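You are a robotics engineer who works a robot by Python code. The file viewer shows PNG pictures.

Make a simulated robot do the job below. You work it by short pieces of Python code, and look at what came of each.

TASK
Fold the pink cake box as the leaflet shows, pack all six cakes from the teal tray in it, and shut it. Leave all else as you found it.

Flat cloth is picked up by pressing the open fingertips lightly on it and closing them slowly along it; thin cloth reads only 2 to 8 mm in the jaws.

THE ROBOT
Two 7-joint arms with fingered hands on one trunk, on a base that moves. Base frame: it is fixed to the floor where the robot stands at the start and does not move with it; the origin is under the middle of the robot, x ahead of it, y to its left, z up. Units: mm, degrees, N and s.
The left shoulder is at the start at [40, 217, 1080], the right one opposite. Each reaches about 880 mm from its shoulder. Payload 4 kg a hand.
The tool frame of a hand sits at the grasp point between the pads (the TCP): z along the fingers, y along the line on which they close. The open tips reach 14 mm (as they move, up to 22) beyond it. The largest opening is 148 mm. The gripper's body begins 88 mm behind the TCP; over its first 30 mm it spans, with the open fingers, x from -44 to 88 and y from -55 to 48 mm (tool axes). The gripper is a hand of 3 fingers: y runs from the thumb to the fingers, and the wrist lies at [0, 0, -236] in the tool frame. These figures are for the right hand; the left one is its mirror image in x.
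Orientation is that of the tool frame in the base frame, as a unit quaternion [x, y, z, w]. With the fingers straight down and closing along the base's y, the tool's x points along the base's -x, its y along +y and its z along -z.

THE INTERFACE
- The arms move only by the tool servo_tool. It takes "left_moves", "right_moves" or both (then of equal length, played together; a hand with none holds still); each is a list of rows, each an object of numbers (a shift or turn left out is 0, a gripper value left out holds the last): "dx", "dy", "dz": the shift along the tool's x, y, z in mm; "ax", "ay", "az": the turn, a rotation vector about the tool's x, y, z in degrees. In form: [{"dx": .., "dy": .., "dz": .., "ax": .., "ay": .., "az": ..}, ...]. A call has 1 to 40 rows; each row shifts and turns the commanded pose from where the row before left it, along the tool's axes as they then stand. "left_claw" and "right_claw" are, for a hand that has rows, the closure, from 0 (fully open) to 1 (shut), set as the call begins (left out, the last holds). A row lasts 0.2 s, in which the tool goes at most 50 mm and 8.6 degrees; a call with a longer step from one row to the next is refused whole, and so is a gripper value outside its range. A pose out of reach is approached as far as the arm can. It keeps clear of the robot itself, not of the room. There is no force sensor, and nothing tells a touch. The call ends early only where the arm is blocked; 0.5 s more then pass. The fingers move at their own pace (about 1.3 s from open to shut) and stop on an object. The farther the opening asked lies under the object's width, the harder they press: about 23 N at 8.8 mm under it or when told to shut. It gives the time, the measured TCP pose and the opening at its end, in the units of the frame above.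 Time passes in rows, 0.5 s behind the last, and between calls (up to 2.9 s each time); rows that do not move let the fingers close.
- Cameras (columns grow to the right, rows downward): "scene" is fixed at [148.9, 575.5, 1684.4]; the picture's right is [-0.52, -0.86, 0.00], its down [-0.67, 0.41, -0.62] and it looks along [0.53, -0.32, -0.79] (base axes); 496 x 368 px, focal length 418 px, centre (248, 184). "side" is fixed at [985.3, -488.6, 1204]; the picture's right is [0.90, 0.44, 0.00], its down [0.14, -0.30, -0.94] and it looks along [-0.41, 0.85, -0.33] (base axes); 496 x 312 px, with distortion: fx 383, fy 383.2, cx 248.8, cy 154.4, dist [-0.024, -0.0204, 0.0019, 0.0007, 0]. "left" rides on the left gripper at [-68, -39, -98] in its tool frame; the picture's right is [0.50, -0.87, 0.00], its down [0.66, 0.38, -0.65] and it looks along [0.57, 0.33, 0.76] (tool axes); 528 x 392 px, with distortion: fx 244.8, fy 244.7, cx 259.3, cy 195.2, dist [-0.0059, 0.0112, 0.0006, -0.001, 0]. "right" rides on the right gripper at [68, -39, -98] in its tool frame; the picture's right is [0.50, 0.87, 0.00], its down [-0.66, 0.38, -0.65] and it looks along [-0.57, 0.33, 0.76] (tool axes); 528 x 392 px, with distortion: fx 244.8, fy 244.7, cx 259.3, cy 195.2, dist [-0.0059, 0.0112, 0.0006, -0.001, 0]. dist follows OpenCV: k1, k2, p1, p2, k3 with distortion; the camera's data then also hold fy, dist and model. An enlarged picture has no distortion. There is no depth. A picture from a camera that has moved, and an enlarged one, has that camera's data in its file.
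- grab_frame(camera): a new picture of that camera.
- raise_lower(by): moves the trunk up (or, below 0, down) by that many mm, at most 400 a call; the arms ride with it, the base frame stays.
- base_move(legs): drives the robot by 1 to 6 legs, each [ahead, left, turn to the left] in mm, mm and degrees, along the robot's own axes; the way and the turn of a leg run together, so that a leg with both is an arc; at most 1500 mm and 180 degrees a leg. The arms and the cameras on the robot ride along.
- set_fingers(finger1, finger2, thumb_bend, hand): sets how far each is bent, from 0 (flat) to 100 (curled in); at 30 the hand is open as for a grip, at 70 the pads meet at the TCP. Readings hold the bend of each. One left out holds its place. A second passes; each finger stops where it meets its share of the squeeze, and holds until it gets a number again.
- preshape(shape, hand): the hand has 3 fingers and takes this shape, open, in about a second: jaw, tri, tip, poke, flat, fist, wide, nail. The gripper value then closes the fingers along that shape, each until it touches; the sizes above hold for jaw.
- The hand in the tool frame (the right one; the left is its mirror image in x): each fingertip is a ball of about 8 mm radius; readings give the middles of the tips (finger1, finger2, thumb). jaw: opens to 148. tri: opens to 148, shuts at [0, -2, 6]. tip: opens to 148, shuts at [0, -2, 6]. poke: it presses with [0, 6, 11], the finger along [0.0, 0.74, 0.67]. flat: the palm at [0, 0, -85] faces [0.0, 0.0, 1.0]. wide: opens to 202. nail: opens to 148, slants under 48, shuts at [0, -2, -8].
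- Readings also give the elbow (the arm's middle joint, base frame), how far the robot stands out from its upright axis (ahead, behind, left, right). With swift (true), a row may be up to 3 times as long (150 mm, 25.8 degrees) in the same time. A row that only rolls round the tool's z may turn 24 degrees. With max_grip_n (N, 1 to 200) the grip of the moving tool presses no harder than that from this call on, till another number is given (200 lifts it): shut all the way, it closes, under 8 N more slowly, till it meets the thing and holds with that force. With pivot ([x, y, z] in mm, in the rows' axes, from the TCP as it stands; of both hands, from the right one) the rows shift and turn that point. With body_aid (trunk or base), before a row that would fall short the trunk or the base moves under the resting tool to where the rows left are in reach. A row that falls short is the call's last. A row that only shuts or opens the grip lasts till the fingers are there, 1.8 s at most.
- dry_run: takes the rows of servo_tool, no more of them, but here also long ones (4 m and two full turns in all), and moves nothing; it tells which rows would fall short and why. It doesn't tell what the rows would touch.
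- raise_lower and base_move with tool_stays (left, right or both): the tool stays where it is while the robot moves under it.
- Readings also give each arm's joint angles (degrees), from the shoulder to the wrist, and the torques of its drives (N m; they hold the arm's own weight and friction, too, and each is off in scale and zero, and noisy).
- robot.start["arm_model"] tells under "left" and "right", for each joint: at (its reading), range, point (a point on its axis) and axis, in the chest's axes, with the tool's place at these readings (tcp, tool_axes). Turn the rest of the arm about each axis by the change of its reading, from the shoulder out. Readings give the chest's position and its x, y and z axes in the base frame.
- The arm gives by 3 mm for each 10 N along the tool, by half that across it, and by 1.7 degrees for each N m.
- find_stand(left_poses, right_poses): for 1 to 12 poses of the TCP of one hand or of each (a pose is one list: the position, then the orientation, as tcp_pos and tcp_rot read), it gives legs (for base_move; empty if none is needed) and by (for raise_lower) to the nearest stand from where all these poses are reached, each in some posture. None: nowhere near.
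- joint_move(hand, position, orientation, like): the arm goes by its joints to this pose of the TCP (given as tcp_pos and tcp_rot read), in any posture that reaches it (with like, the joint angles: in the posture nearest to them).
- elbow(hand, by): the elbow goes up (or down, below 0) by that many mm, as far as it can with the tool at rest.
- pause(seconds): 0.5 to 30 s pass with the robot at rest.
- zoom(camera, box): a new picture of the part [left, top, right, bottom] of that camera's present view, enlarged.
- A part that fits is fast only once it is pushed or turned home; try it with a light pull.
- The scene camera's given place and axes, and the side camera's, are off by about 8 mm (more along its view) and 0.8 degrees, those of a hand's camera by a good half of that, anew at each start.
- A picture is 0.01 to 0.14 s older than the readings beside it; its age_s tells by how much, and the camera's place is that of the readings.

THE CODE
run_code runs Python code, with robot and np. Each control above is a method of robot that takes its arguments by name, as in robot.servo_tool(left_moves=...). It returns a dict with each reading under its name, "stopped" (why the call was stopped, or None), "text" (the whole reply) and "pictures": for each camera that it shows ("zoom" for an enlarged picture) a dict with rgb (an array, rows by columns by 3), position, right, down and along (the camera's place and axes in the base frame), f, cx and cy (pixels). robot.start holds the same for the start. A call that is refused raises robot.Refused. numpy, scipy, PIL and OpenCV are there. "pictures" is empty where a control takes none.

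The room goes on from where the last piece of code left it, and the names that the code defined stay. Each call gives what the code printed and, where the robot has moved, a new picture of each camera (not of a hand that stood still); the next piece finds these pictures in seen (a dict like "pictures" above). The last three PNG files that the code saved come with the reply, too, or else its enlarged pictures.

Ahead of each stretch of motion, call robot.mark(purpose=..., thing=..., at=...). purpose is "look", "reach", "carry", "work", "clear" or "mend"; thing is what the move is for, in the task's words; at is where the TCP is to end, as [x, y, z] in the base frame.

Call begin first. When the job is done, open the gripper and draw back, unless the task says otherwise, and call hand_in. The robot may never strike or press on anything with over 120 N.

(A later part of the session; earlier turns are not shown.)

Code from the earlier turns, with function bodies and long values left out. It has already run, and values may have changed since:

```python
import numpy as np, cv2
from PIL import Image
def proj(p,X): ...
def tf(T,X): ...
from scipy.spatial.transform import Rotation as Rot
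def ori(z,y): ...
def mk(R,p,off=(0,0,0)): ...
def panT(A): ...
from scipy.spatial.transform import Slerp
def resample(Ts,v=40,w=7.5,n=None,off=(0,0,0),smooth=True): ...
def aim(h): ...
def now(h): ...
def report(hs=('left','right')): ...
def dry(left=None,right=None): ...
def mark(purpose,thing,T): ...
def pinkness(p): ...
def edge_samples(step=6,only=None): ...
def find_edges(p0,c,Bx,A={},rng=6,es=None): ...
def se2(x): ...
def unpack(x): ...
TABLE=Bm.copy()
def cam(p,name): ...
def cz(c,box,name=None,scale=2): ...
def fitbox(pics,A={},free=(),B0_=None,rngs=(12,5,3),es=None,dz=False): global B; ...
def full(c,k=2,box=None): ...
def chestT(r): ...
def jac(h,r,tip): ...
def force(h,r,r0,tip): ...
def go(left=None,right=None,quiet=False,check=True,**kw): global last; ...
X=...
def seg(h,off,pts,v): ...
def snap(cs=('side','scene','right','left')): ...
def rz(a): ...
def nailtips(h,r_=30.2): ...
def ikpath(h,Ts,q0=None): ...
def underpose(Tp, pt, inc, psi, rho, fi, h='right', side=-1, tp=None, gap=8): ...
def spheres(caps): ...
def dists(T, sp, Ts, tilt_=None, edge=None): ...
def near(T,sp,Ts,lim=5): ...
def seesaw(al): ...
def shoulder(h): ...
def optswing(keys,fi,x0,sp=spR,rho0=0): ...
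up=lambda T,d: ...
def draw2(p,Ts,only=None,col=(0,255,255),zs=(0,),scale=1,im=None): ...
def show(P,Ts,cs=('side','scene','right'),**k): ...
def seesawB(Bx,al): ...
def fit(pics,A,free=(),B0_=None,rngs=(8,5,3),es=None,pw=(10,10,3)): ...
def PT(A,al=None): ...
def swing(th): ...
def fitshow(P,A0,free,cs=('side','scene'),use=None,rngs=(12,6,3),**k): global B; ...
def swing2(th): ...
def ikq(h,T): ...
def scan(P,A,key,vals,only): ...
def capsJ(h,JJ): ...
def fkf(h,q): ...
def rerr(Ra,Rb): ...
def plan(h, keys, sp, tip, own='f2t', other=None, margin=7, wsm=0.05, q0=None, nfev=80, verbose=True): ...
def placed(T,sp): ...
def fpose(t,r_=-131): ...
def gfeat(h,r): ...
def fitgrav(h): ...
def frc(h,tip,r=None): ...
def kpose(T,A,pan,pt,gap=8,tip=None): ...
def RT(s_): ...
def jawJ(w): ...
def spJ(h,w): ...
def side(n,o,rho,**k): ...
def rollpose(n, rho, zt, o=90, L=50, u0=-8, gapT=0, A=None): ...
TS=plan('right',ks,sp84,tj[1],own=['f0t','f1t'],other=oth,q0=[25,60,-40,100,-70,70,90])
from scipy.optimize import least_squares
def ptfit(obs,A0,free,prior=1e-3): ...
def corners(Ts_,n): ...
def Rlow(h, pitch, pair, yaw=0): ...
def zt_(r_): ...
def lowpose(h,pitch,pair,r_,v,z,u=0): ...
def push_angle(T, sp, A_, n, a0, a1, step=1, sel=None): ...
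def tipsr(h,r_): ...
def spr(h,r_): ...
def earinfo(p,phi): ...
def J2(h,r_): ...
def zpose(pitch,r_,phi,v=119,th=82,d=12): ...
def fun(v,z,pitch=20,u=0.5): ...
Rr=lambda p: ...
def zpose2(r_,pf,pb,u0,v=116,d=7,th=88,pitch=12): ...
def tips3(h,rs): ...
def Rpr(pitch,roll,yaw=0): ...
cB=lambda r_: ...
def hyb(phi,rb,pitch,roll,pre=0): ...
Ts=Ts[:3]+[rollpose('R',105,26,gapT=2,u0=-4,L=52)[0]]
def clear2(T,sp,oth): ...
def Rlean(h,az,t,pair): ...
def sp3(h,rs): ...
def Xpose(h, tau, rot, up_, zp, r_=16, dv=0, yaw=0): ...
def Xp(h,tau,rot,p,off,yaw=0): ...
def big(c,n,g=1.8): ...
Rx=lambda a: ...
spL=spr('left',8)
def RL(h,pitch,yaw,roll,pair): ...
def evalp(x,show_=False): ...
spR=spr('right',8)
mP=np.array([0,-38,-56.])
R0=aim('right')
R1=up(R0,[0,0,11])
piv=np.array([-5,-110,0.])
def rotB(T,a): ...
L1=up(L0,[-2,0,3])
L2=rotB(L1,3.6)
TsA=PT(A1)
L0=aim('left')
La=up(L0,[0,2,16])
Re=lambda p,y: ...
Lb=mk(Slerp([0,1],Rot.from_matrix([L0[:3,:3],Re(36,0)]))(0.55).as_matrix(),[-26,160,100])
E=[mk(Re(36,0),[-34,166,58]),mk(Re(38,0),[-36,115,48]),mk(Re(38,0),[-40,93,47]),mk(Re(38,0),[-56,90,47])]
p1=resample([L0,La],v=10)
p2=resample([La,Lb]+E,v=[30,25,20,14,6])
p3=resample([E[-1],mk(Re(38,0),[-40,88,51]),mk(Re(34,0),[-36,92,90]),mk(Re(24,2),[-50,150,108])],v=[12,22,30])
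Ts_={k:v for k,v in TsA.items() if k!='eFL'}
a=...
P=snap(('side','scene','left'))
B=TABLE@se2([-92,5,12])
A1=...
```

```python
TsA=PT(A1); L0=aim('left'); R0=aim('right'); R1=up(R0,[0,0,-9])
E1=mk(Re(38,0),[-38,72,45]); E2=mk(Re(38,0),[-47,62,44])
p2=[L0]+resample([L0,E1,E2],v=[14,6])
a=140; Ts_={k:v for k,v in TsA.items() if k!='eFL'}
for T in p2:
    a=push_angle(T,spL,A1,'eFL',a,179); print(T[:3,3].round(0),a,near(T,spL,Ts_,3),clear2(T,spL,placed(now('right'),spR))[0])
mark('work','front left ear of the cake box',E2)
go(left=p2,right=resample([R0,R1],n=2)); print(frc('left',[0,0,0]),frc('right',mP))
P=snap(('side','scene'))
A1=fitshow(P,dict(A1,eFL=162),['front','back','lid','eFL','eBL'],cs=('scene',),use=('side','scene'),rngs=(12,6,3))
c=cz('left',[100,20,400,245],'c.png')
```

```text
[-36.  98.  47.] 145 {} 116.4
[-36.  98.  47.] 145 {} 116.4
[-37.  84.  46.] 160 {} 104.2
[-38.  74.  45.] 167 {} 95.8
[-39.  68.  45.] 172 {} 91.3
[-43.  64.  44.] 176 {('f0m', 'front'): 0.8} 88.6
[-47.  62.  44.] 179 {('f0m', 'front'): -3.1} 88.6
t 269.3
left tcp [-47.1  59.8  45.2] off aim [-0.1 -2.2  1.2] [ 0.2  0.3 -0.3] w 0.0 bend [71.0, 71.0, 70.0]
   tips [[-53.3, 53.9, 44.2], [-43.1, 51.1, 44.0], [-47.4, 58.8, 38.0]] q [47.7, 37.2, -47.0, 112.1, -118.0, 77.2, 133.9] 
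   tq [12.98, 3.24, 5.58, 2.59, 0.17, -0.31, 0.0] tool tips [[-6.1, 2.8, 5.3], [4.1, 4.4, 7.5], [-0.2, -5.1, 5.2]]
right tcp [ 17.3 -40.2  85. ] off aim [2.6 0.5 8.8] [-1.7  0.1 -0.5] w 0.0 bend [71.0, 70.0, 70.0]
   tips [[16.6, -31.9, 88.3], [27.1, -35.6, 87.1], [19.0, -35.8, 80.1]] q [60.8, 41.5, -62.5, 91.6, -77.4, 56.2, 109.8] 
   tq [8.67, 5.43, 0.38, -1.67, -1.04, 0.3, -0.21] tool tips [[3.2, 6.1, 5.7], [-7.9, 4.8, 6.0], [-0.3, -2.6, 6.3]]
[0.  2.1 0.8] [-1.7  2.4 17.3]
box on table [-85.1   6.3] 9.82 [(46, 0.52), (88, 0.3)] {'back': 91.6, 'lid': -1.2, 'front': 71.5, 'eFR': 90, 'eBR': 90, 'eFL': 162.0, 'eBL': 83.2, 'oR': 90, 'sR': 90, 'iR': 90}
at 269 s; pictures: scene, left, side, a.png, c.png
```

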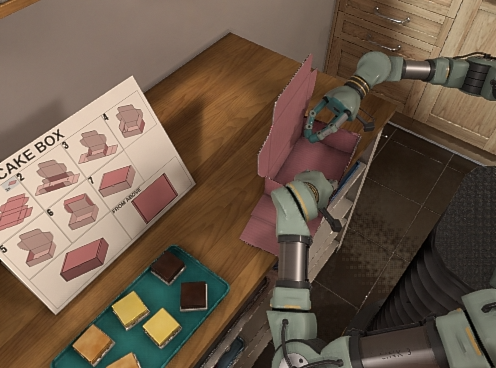

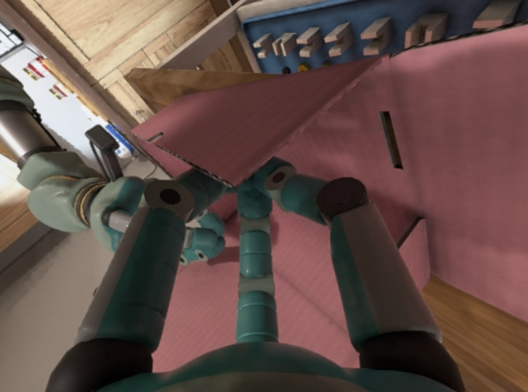

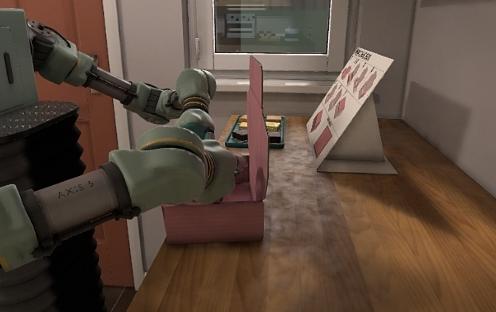

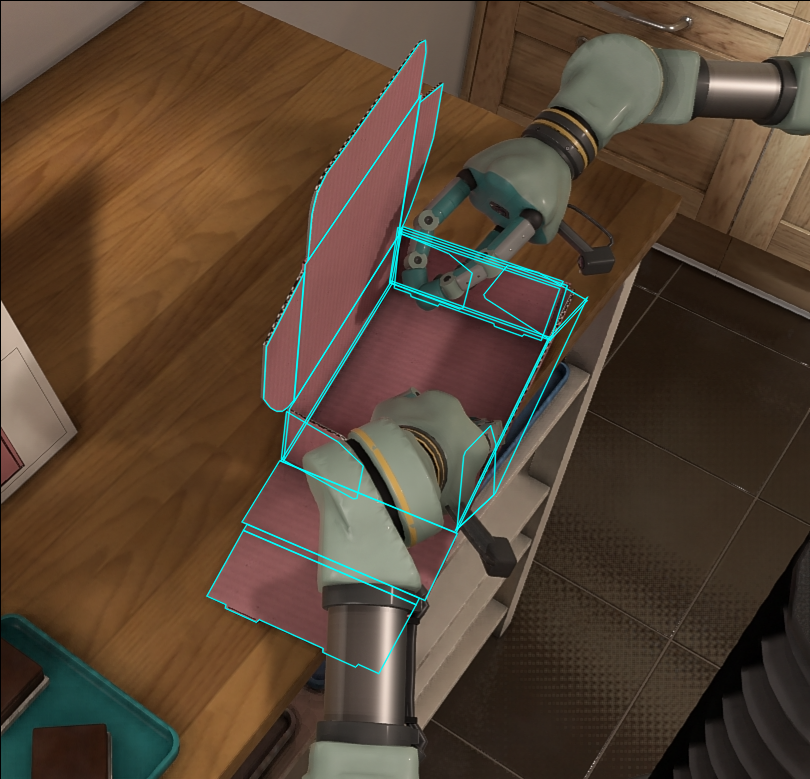

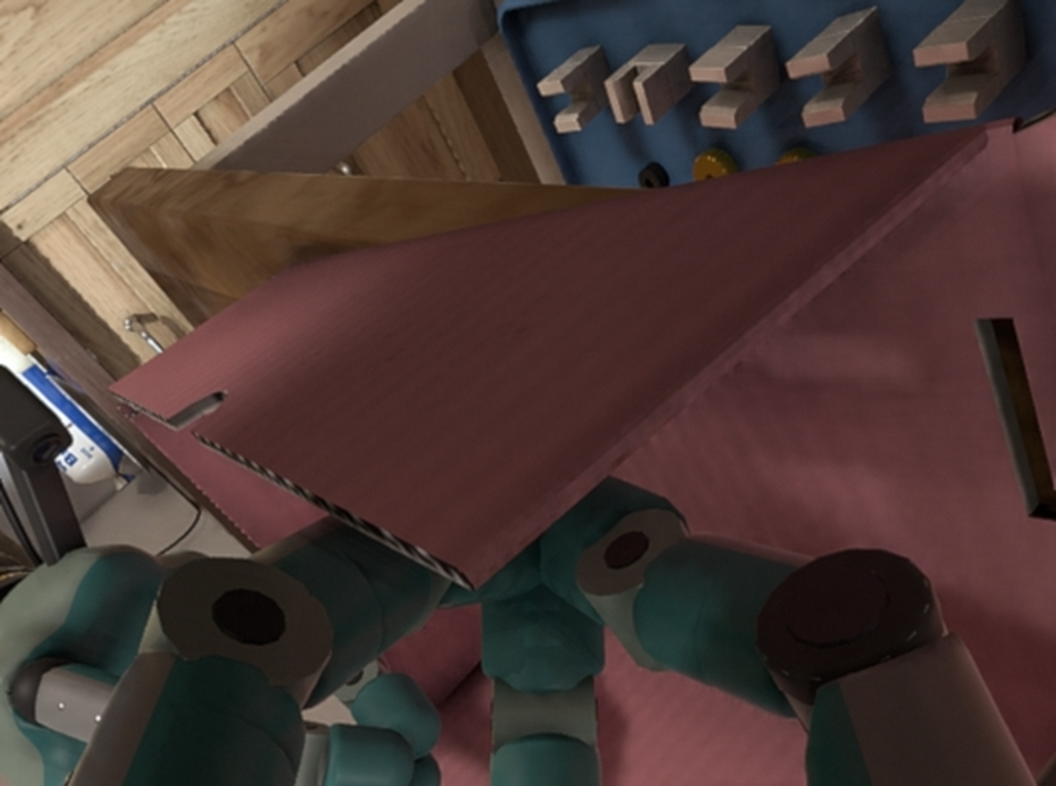

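```python
A1.update(front=86.5,eFL=86,eBL=87); TsA=PT(A1)
Mv=np.diag([1,-1,1,1.]); Mx=np.diag([-1,1,1,1.])
TSL=[Mv@T@Mx for T in TS]; tl=tipsr('left',50); sp50=spr('left',50)
def sidepose(az,pit,p): 
    z=np.array([np.sin(np.radians(az))*np.cos(np.radians(pit)),-np.cos(np.radians(az))*np.cos(np.radians(pit)),np.sin(np.radians(pit))])
    return mk(ori(z,[0,0,1]),p,tl[1])
S=[sidepose(20,10,[-52,240,-18]),sidepose(16,10,[-52,238,24]),sidepose(12,2,[-50,226,59]),sidepose(11,-4,[-36,202,90]),sidepose(10,-5,[5,176,109]),sidepose(7,-6,[30,160,115]),sidepose(0,-7,[35,145,120])]
pre=[E2,mk(Re(38,0),[-34,62,50]),mk(Re(34,0),[-32,74,92]),mk(Re(20,8),[-70,150,108]),sidepose(18,0,[-94,232,60]),sidepose(20,8,[-92,240,-4]),sidepose(20,10,[-80,240,-20]),S[0]]
p1=resample(pre[:4],v=[12,25,38]); p2=resample(pre[3:],v=[42,30,14,14]); p3=resample(S,v=[16,18,20,22,18,14])
for T in p1: print(T[:3,3].round(0),near(T,spL,{k:v for k,v in TsA.items() if k!='eFL'},4))
for T in p2: print('2',T[:3,3].round(0),near(T,sp50,TsA,6))
o=0
for T in p3:
    while o<100:
        Ts=panT(dict(A1,oL=o)); ns,D=dists(T,sp50,{k:Ts[k] for k in('oL','sL','iL')})
        X=tf(np.linalg.inv(Ts['iL']),tf(T,tl[1]))
        if X[2]<-11: break
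        o+=1
    print('3',T[:3,3].round(0),o,X.round(0),near(T,sp50,PT(dict(A1,oL=o)),5),tf(np.linalg.inv(Ts['iL']),tf(T,tl[0])).round(0))
print(ikpath('left',(p1+p2+p3)[::3]))
```

```text
[-47.  62.  44.] {('f0m', 'front'): -3.1, ('f0t', 'front'): 4.0}
[-36.  62.  48.] {}
[-33.  63.  60.] {}
[-32.  70.  86.] {}
[-35.  83.  98.] {}
[-49. 111. 105.] {}
[-70. 150. 108.] {}
2 [-70. 150. 108.] {}
2 [-99. 181.  89.] {}
2 [-122.  206.   68.] {}
2 [-135.  222.   46.] {}
2 [-137.  225.   21.] {}
2 [-136.  227.   -8.] {}
2 [-133.  228.  -30.] {}
2 [-127.  227.  -42.] {}
2 [-118.  227.  -46.] {}
2 [-107.  227.  -45.] {('f1m', 'iL'): 5.4}
2 [-93. 227. -44.] {('f1m', 'iL'): 3.4, ('f1t', 'iL'): 5.4}
3 [-93. 227. -44.] 0 [-52. 240. -18.] {('f1m', 'iL'): 3.4} [-133.  210.  -18.]
3 [-94. 227. -29.] 4 [-52. 239. -12.] {('f1m', 'iL'): -1.4, ('f1t', 'iL'): 0.6} [-134.  212.  -10.]
3 [-94. 228. -13.] 11 [-52. 239. -11.] {('f1m', 'iL'): 0.5, ('f1t', 'iL'): 0.3} [-135.  214.   -6.]
3 [-94. 227.   3.] 19 [-52. 240. -12.] {('f1m', 'iL'): 4.1, ('f1t', 'iL'): 1.5} [-135.  218.   -5.]
3 [-94. 225.  20.] 27 [-51. 240. -12.] {('f1m', 'iL'): 4.8, ('f1t', 'iL'): 0.8} [-135.  222.   -3.]
3 [-93. 221.  37.] 35 [-50. 242. -12.] {('f1t', 'iL'): 0.5} [-134.  227.   -1.]
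3 [-88. 212.  53.] 44 [-44. 242. -12.] {('f1t', 'iL'): 0.6} [-129.  229.    0.]
3 [-79. 200.  66.] 52 [-35. 241. -11.] {('f1t', 'iL'): 0.1} [-120.  231.    2.]
3 [-64. 190.  76.] 59 [-20. 242. -12.] {('f1t', 'iL'): 1.1} [-105.  233.    1.]
3 [-45. 180.  83.] 65 [ -1. 242. -12.] {('f1t', 'iL'): 1.5} [-86. 235.   1.]
3 [-28. 171.  87.] 70 [ 16. 241. -13.] {('f0m', 'iL'): 3.4, ('f0t', 'iL'): -8.3, ('f1t', 'iL'): 1.7} [-69. 236.  -0.]
3 [-14. 163.  91.] 74 [ 30. 240. -11.] {('f0m', 'iL'): 1.7, ('f0t', 'iL'): -9.2, ('f1t', 'iL'): 0.4} [-56. 238.  -1.]
3 [ -8. 154.  96.] 82 [ 35. 241. -13.] {('f0t', 'iL'): 1.8, ('f1t', 'iL'): 1.8} [-52. 241. -13.]
[[  47.   37.  -47.  111. -118.   77.  133.    0.]
 [  50.   38.  -44.  110. -113.   78.  131.    0.]
 [  25.   49.  -21.  124. -102.   64.  131.    0.]
 [  -7.   44.    3.  127.  -89.   59.  110.    0.]
 [ -18.   28.    8.  112.  -77.   67.   75.    0.]
 [ -14.   24.    6.   99.  -74.   74.   61.    0.]
 [ -10.   24.    5.   96.  -74.   75.   62.    0.]
 [  -8.   28.    5.  102.  -74.   74.   71.    0.]
 [  -2.   36.    3.  114.  -84.   69.   94.    0.]
 [  11.   37.   -4.  112.  -91.   69.  105.    0.]
 [  27.   35.  -14.   97.  -90.   82.   96.    0.]]
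at 269 s; pictures: none, as the robot has not moved
```

```python
S=[sidepose(20,10,[-52,240,-20]),sidepose(14,8,[-52,238,24]),sidepose(7,2,[-50,226,59]),sidepose(0,-4,[-36,202,90]),sidepose(-4,-5,[2,176,109]),sidepose(-3,-6,[26,160,115]),sidepose(0,-7,[35,145,120])]
pre[-1]=S[0]; pre[-2]=sidepose(20,10,[-80,240,-22]); p2=resample(pre[3:],v=[42,30,14,14]); p3=resample(S,v=[16,18,20,22,18,14])
o=0
for T in p3:
    while o<100:
        Ts=panT(dict(A1,oL=o)); X=tf(np.linalg.inv(Ts['iL']),tf(T,tl[1]))
        if X[2]<-11: break
        o+=0.5
    print('3',T[:3,3].round(0),o,X.round(0),near(T,sp50,PT(dict(A1,oL=o)),3),tf(np.linalg.inv(Ts['iL']),tf(T,tl[0])).round(0))
mark('reach','left side panel of the cake box',S[0])
go(left=p1,quiet=True); go(left=p2,left_claw=0.43)
P=snap(('side','scene'))
A1=fitshow(P,dict(A1),['front','back','lid','eFL','eBL'],cs=('scene',),use=('side','scene'),rngs=(12,6,3))
c=cz('left',[64,50,464,350],'c.png')
```

```text
3 [-93. 227. -46.] 0 [-52. 240. -20.] {} [-133.  210.  -20.]
3 [-94. 229. -31.] 3.0 [-52. 240. -11.] {('f1m', 'iL'): -2.5, ('f1t', 'iL'): -0.5} [-135.  213.  -10.]
3 [-95. 230. -15.] 10.5 [-52. 240. -12.] {('f1m', 'iL'): 0.1, ('f1t', 'iL'): 0.5} [-136.  217.   -7.]
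3 [-95. 230.   2.] 18.0 [-52. 240. -11.] {('f1m', 'iL'): 1.7, ('f1t', 'iL'): 0.0} [-136.  221.   -5.]
3 [-94. 228.  20.] 27.0 [-51. 240. -12.] {('f1t', 'iL'): 0.9} [-136.  227.   -5.]
3 [-93. 225.  38.] 35.5 [-50. 241. -12.] {('f1t', 'iL'): 0.7} [-136.  234.   -6.]
3 [-86. 217.  55.] 45.0 [-43. 242. -11.] {('f1t', 'iL'): 0.1} [-129.  239.   -8.]
3 [-76. 207.  69.] 53.5 [-33. 242. -11.] {('f1t', 'iL'): 0.3} [-119.  242.  -12.]
3 [-58. 197.  78.] 60.5 [-15. 242. -12.] {('f1t', 'iL'): 0.7} [-102.  244.  -15.]
3 [-40. 187.  85.] 66.5 [  3. 242. -11.] {('f1t', 'iL'): 0.3} [-83. 244. -17.]
3 [-24. 177.  89.] 71.5 [ 19. 241. -12.] {('f1t', 'iL'): 1.1} [-67. 242. -17.]
3 [-14. 166.  92.] 76.0 [ 29. 240. -11.] {('f1t', 'iL'): 0.3} [-57. 241. -14.]
3 [ -8. 154.  96.] 81.5 [ 35. 241. -12.] {('f0t', 'iL'): 0.7, ('f1t', 'iL'): 0.7} [-52. 241. -12.]
t 273.6
left tcp [-91.6 225.  -43.2] off aim [ 1.7 -1.6  2.5] [-0.1 -0.  -0.1] w 84.5 bend [47.0, 47.0, 48.0]
   tips [[-131.3, 209.1, -17.1], [-51.3, 238.1, -18.2], [-86.5, 210.8, -90.7]] q [-9.7, 33.8, -6.7, 95.9, -56.5, 63.9, 54.7] 
   tq [4.54, 9.42, 3.85, 5.01, 0.64, 0.41, 0.01] tool tips [[-42.8, 25.4, 6.0], [42.3, 24.4, 5.8], [-0.1, -49.4, 6.6]]
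box on table [-85.3   6.2] 9.81 [(40, 0.66), (108, 0.34)] {'back': 91.3, 'lid': -1.0, 'front': 70.6, 'eFR': 90, 'eBR': 90, 'eFL': 87.5, 'eBL': 88.4, 'oR': 90, 'sR': 90, 'iR': 90}
at 274 s; pictures: scene, left, side, a.png, c.png
```

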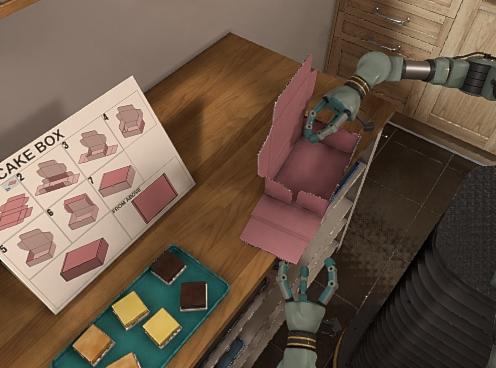

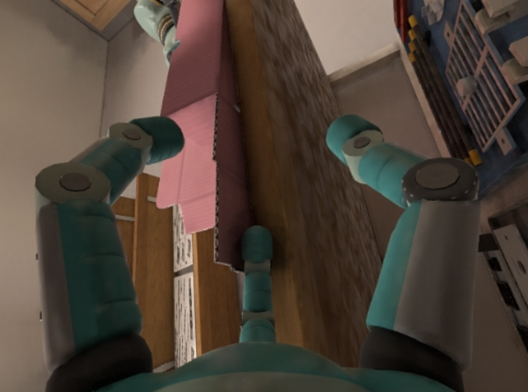

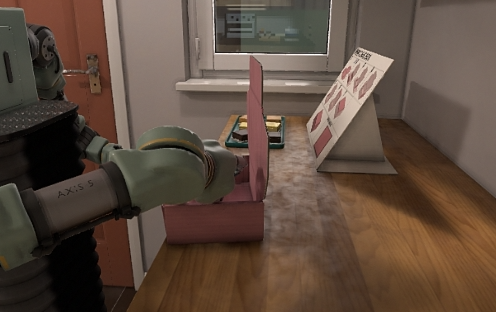

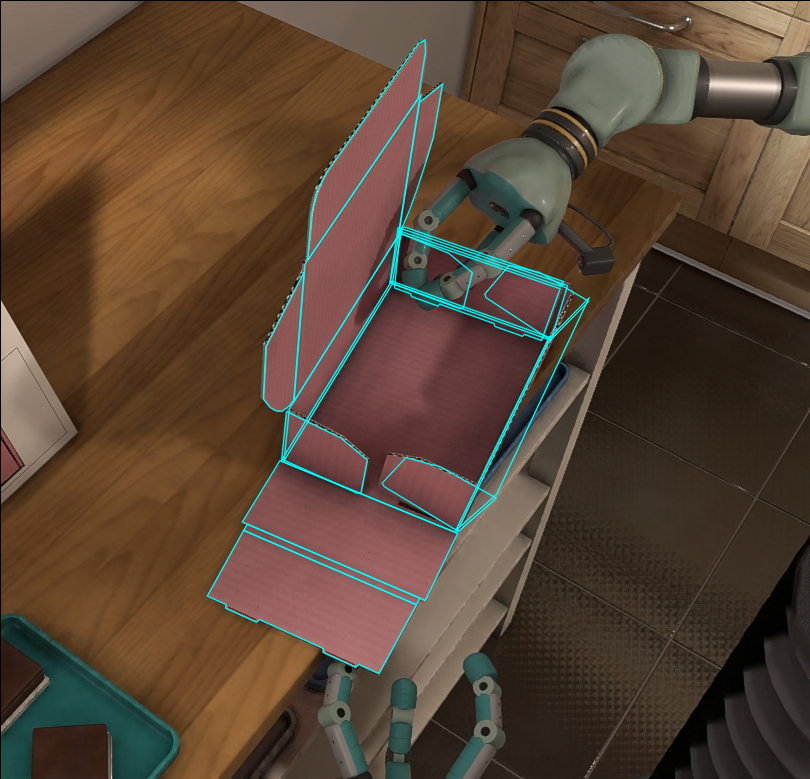

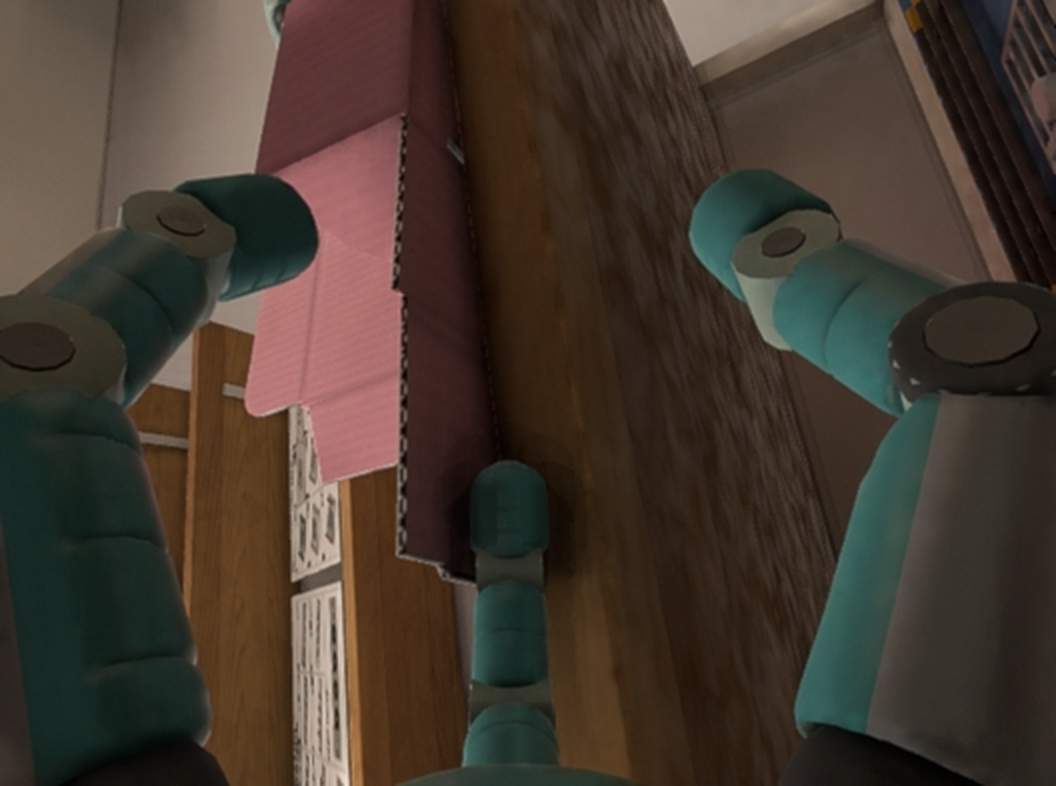

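```python
A1.update(front=86.5)
mark('work','left side wall of the cake box',S[-1])
go(left=p3); print(frc('left',tl[1]),frc('right',mP))
P=snap(('side','scene','right'))
Bn,A2=fit([P[c] for c in P],dict(A1,oL=76,sL=5,iL=5,eFL=90),free=['back','lid','eFL','eBL','oL','iL'],rngs=(10,5,3)); B=Bn; A1=A2
show(P,PT(A1),('side','scene','right'))
```

```text
t 276.6
left tcp [ -6.3 151.2  97.7] off aim [ 2.  -2.8  1.8] [ 0.1  0.2 -0. ] w 84.3 bend [47.0, 47.0, 48.0]
   tips [[-49.0, 142.1, 122.3], [36.1, 142.4, 121.0], [-6.6, 150.8, 47.9]] q [31.7, 44.6, -28.3, 98.7, -74.2, 67.4, 95.2] 
   tq [12.2, 8.36, 6.01, 4.07, 0.59, -0.07, 0.0] tool tips [[-42.8, 25.4, 6.0], [42.3, 24.4, 5.8], [-0.1, -49.4, 6.6]]
[ 0.3  0.7 -1.1] [-0.1  0.4 -0.1]
box on table [-79.8   7. ] 6.17 [(26, 0.61), (20, 1.85), (1, 3.38)] {'back': 95.6, 'lid': -6.7, 'front': 86.5, 'eFR': 90, 'eBR': 90, 'eFL': 90.0, 'eBL': 88.4, 'oR': 90, 'sR': 90, 'iR': 90, 'oL': 88.3, 'sL': 5, 'iL': 8.0}
at 277 s; pictures: scene, right, left, side, a.png, b.png, c.png
```

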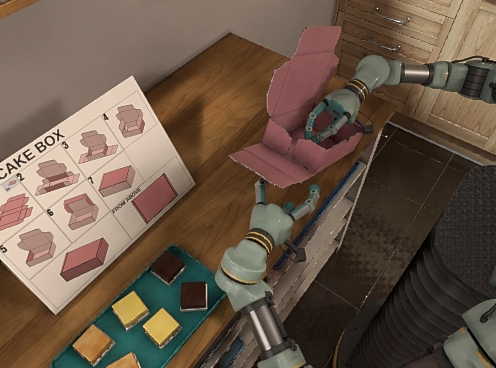

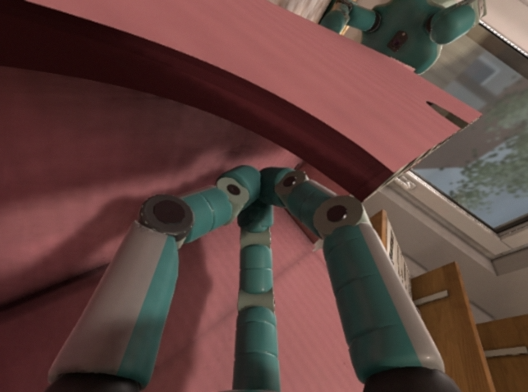

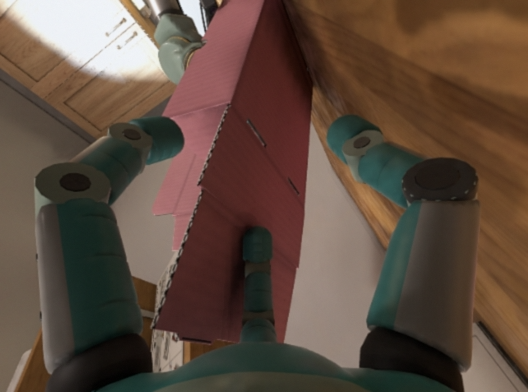

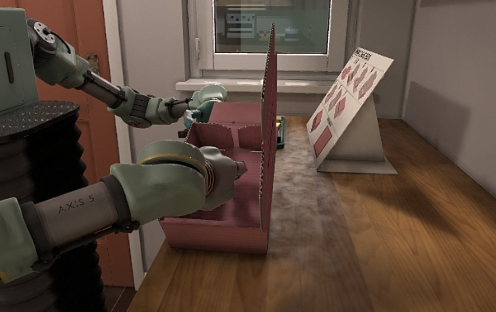

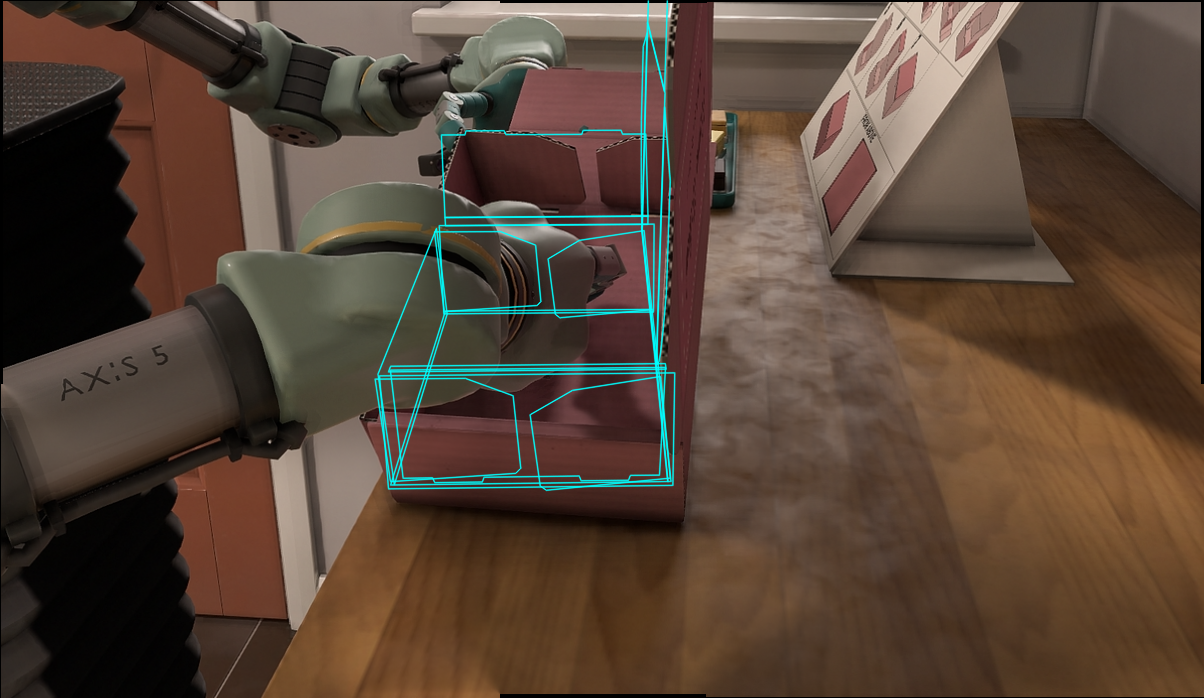

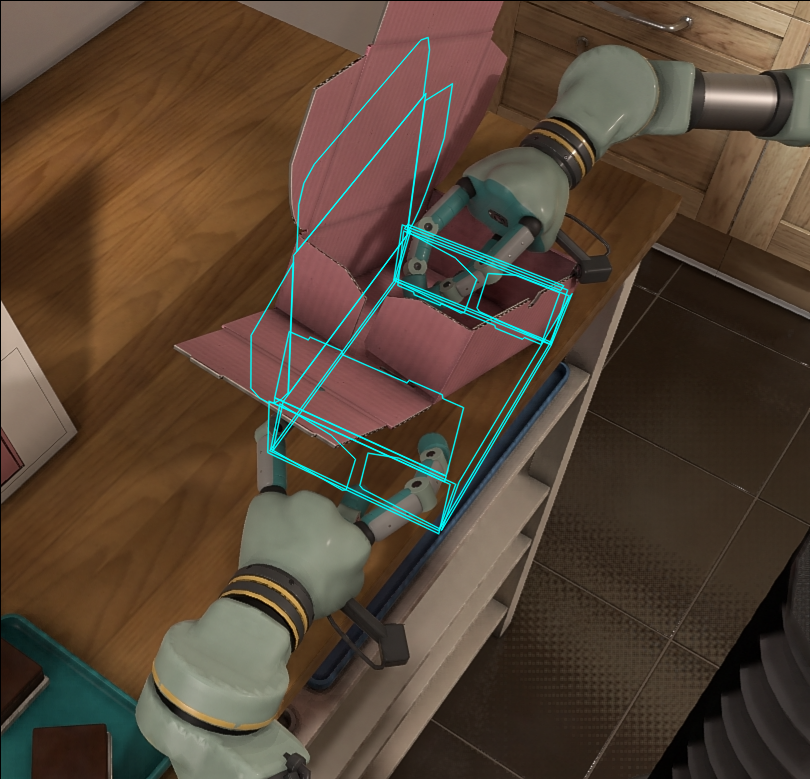

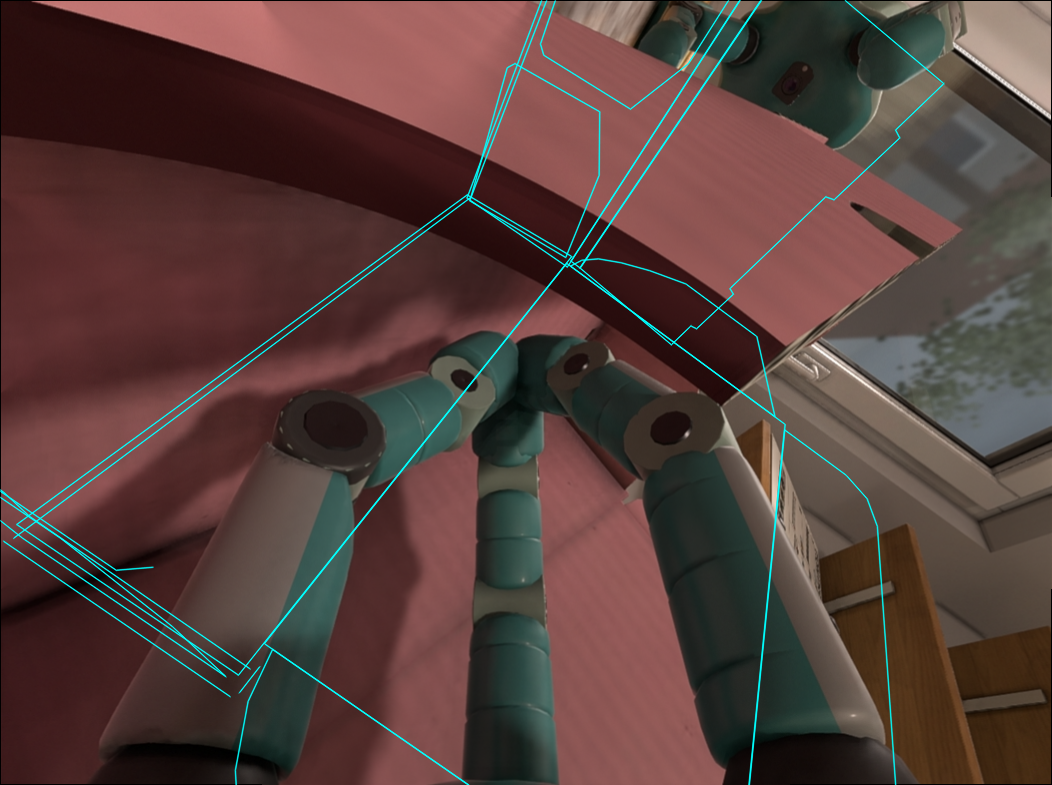

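```python
Image.fromarray(P['side']['rgb']).save('a.png'); Image.fromarray(P['scene']['rgb']).save('b.png')
Pl=snap(('left',)); Image.fromarray(Pl['left']['rgb']).save('c.png'); P.update(Pl)
```

```text
at 277 s; pictures: a.png, b.png, c.png
```

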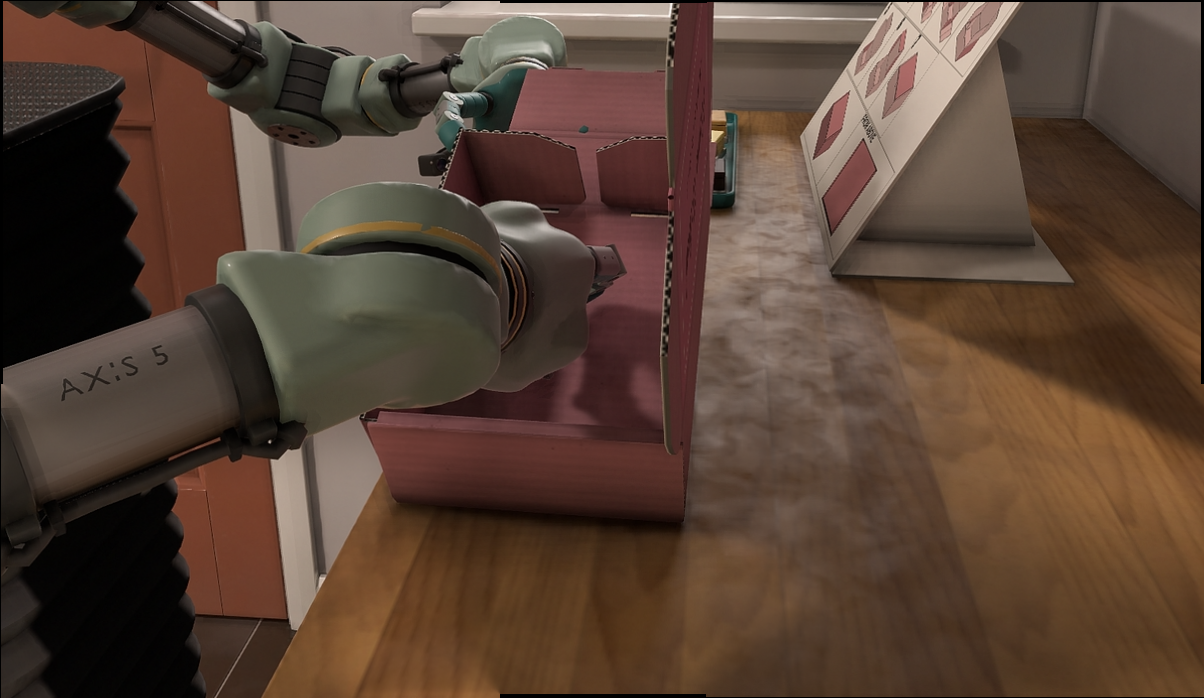

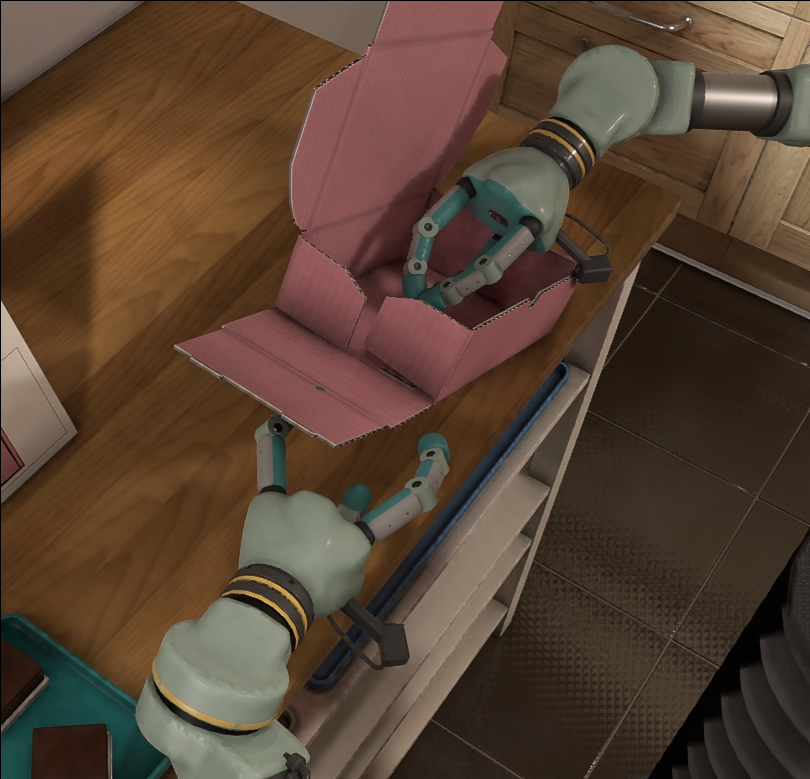

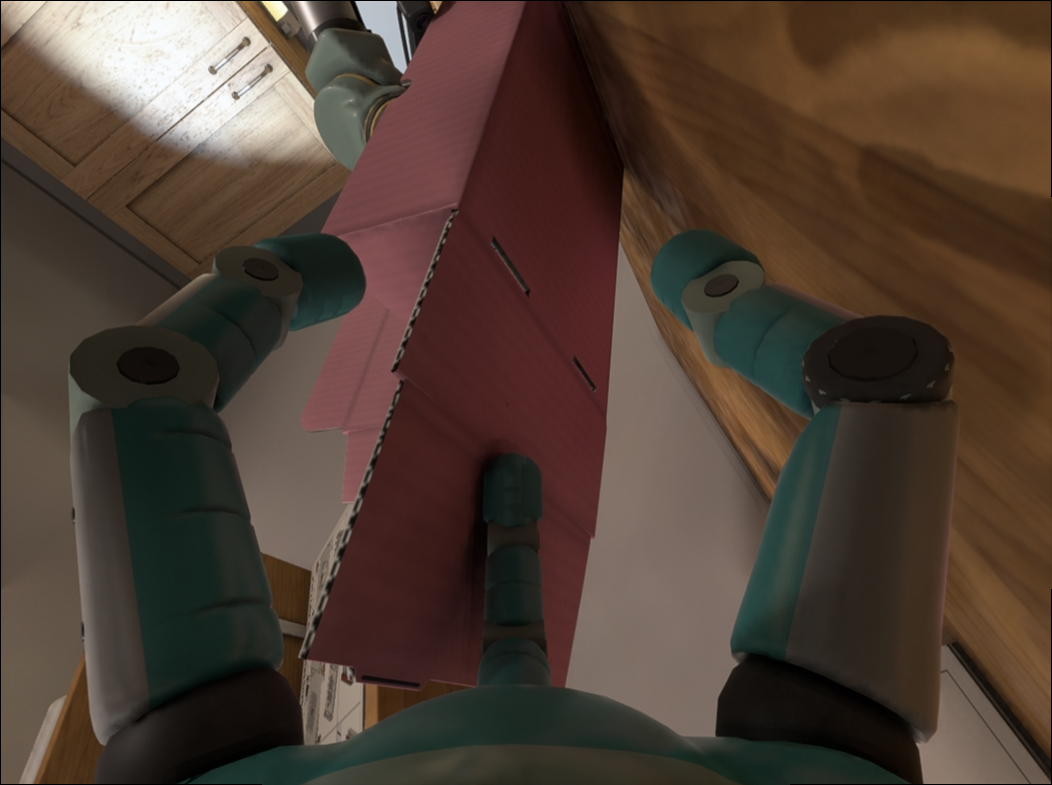

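```python
Bflat=TABLE@se2([-85.3,6.2,9.81])
def tiltR(a):
    R=Rot.from_euler('x',a,degrees=True).as_matrix(); p=np.array([0,-118,-3.]); S_=np.eye(4); S_[:3,:3]=R; S_[:3,3]=p-R@p; return S_
obs=[('side','oR',(-77,-118,-3),(395,501)),('side','oR',(77,-118,-3),(684,521)),('side','oR',(-77,-184.5,-3),(365,421)),('side','iL',(-70,256.5,0),(527,69)),('side','front',(-143,114,-1.5),(463,131)),
('scene','iL',(70,256.5,0),(175,347)),('scene','iL',(-70,256.5,0),(335,446)),('scene','oL',(-77,116.5,-1.5),(432,404)),('scene','front',(-143,114,-1.5),(472,329)),('scene','back',(143.5,114,-1.5),(303,234)),('scene','oL',(77,184.5,0),(222,327)),
('left','iL',(-70,256.5,-1.5),(304,657)),('left','oL',(-77,116.5,-1.5),(456,210)),('left','oL',(-77,184.5,-1.5),(396,372)),('left','oL',(77,184.5,-3),(594,538))]
def res(x):
    A_=dict(A1,front=86.5,back=x[6],lid=-1,oL=x[4],sL=x[5]/2,iL=x[5]/2); Ts=panT(A_); Bx=TABLE@se2(x[:3])@tiltR(x[3]); o=[]
    for c,n,p,uv in obs:
        X=tf(Bx@Ts[n],p); o.append((proj(P[c],X)-uv)/P[c]['f']*np.linalg.norm(X-P[c]['position']))
    return np.concatenate(o)
s=least_squares(res,[-70,-20,-8,25,10,0,88],loss='soft_l1'); x=s.x; print(x.round(1),s.fun.reshape(-1,2).round(1).tolist())
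B=TABLE@se2(x[:3]); tl_=x[3]; A1=dict(A1,front=86.5,back=x[6],lid=-1,oL=x[4],sL=x[5]/2,iL=x[5]/2,eFL=90,eBL=88)
PTt=lambda A,a:{k:tiltR(a)@v for k,v in panT(A).items()}
show(P,PTt(A1,tl_),('side','scene','left')); report()
print(near(now('right'),spR,PTt(A1,tl_),25)); print(near(now('left'),sp50,PTt(A1,tl_),25))
print(tf(np.linalg.inv(PTt(A1,tl_)['iL']),tf(now('left'),tl)).round(1))
for a in (20,15,10,5,0): print(a,near(now('right'),spR,PTt(A1,a),10))
```

```text
[-56.  -15.1  -1.9  24.4   2.2   3.   92.5] [[-0.6, 0.1], [0.3, -0.0], [1.6, 2.3], [-0.9, 0.1], [-0.3, -1.6], [0.2, -0.7], [1.4, -0.0], [2.1, 0.7], [0.3, 0.1], [-0.5, 1.2], [1.4, -1.1], [2.1, 1.4], [-0.1, 1.9], [0.5, 1.8], [0.9, -0.7]]
left tcp [-66.9 167.   97.7] off aim [ 2.6 -2.4  1.8] [ 0.1  0.2 -0. ] w 84.3 bend [47.0, 47.0, 48.0]
   tips [[-106.8, 149.5, 122.3], [-23.6, 167.0, 121.0], [-67.1, 166.6, 47.9]] q [31.7, 44.6, -28.3, 98.7, -74.2, 67.4, 95.2] 
   tq [12.2, 8.36, 6.01, 4.07, 0.59, -0.07, 0.0] tool tips [[-42.8, 25.4, 6.0], [42.3, 24.4, 5.8], [-0.1, -49.4, 6.6]]
right tcp [ -4.9 -15.5  76.5] off aim [2.4 0.6 0.3] [ 0.2  0.  -0.2] w 0.0 bend [71.0, 70.0, 70.0]
   tips [[-7.2, -7.6, 80.1], [3.8, -9.0, 78.7], [-4.5, -11.6, 70.4]] q [58.5, 41.3, -61.1, 90.8, -75.5, 56.0, 106.7] 
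   tq [17.3, 3.65, 6.7, 1.76, 0.82, -0.08, -0.14] tool tips [[3.2, 6.1, 5.7], [-7.9, 4.8, 6.0], [0.1, -4.2, 5.9]]
{('f0t', 'base'): 17.2, ('f1t', 'base'): 17.9, ('f2p', 'base'): 16.8, ('f2m', 'base'): 7.7, ('f2t', 'base'): 9.2, ('cam', 'front'): -15.1, ('f2p', 'eFR'): 23.8, ('palm', 'eFR'): 15.5, ('cam', 'eFR'): 8.3, ('palm', 'oR'): 13.4, ('cam', 'oR'): 10.7, ('f2p', 'sR'): 19.5, ('palm', 'sR'): 7.6, ('cam', 'sR'): 7.4, ('f2p', 'iR'): 19.2, ('palm', 'iR'): 7.6, ('cam', 'iR'): 7.4}
{('f0t', 'oL'): 20.8, ('f1m', 'oL'): 18.0, ('f1t', 'oL'): 2.4, ('f1m', 'sL'): 12.2, ('f1t', 'sL'): -0.5, ('f1p', 'iL'): 10.5, ('f1m', 'iL'): 0.4, ('f1t', 'iL'): -0.6}
[[-107.3  177.2   -1.5]
 [ -22.5  192.2  -10.4]
 [ -67.1  155.8  -75.1]]
20 {('cam', 'front'): -13.1, ('cam', 'eFR'): 4.1, ('palm', 'oR'): 8.8, ('cam', 'oR'): 6.1, ('palm', 'sR'): 3.6, ('cam', 'sR'): 3.8, ('palm', 'iR'): 3.6, ('cam', 'iR'): 3.8}
15 {('cam', 'front'): -11.0, ('palm', 'eFR'): 9.2, ('cam', 'eFR'): 0.2, ('palm', 'oR'): 4.2, ('cam', 'oR'): 1.5, ('f2p', 'sR'): 8.1, ('palm', 'sR'): 0.4, ('cam', 'sR'): 0.5, ('f2p', 'iR'): 8.1, ('palm', 'iR'): 0.4, ('cam', 'iR'): 0.5}
10 {('cam', 'front'): -9.4, ('palm', 'eFR'): 7.4, ('cam', 'eFR'): -2.3, ('f2p', 'oR'): 8.6, ('palm', 'oR'): 0.9, ('cam', 'oR'): -1.9, ('f2p', 'sR'): 2.2, ('palm', 'sR'): -1.0, ('cam', 'sR'): -3.1, ('f2p', 'iR'): 2.2, ('palm', 'iR'): -1.0, ('cam', 'iR'): -3.1}
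5 {('cam', 'front'): -8.3, ('f2p', 'eFR'): 6.6, ('palm', 'eFR'): 7.1, ('cam', 'eFR'): -5.1, ('f2p', 'oR'): 2.8, ('palm', 'oR'): -0.6, ('cam', 'oR'): -5.2, ('f2p', 'sR'): -3.0, ('palm', 'sR'): -0.6, ('cam', 'sR'): -4.8, ('f2p', 'iR'): -3.0, ('palm', 'iR'): -0.1, ('cam', 'iR'): -4.8}
0 {('cam', 'front'): -7.7, ('f2p', 'eFR'): 4.4, ('palm', 'eFR'): 8.3, ('cam', 'eFR'): -5.8, ('f2p', 'oR'): -2.4, ('palm', 'oR'): 0.2, ('cam', 'oR'): -7.3, ('f2p', 'sR'): -5.7, ('palm', 'sR'): 0.2, ('cam', 'sR'): -4.5, ('f2p', 'iR'): -5.7, ('palm', 'iR'): 2.8, ('cam', 'iR'): -3.8}
at 277 s; pictures: a.png, b.png, c.png
```

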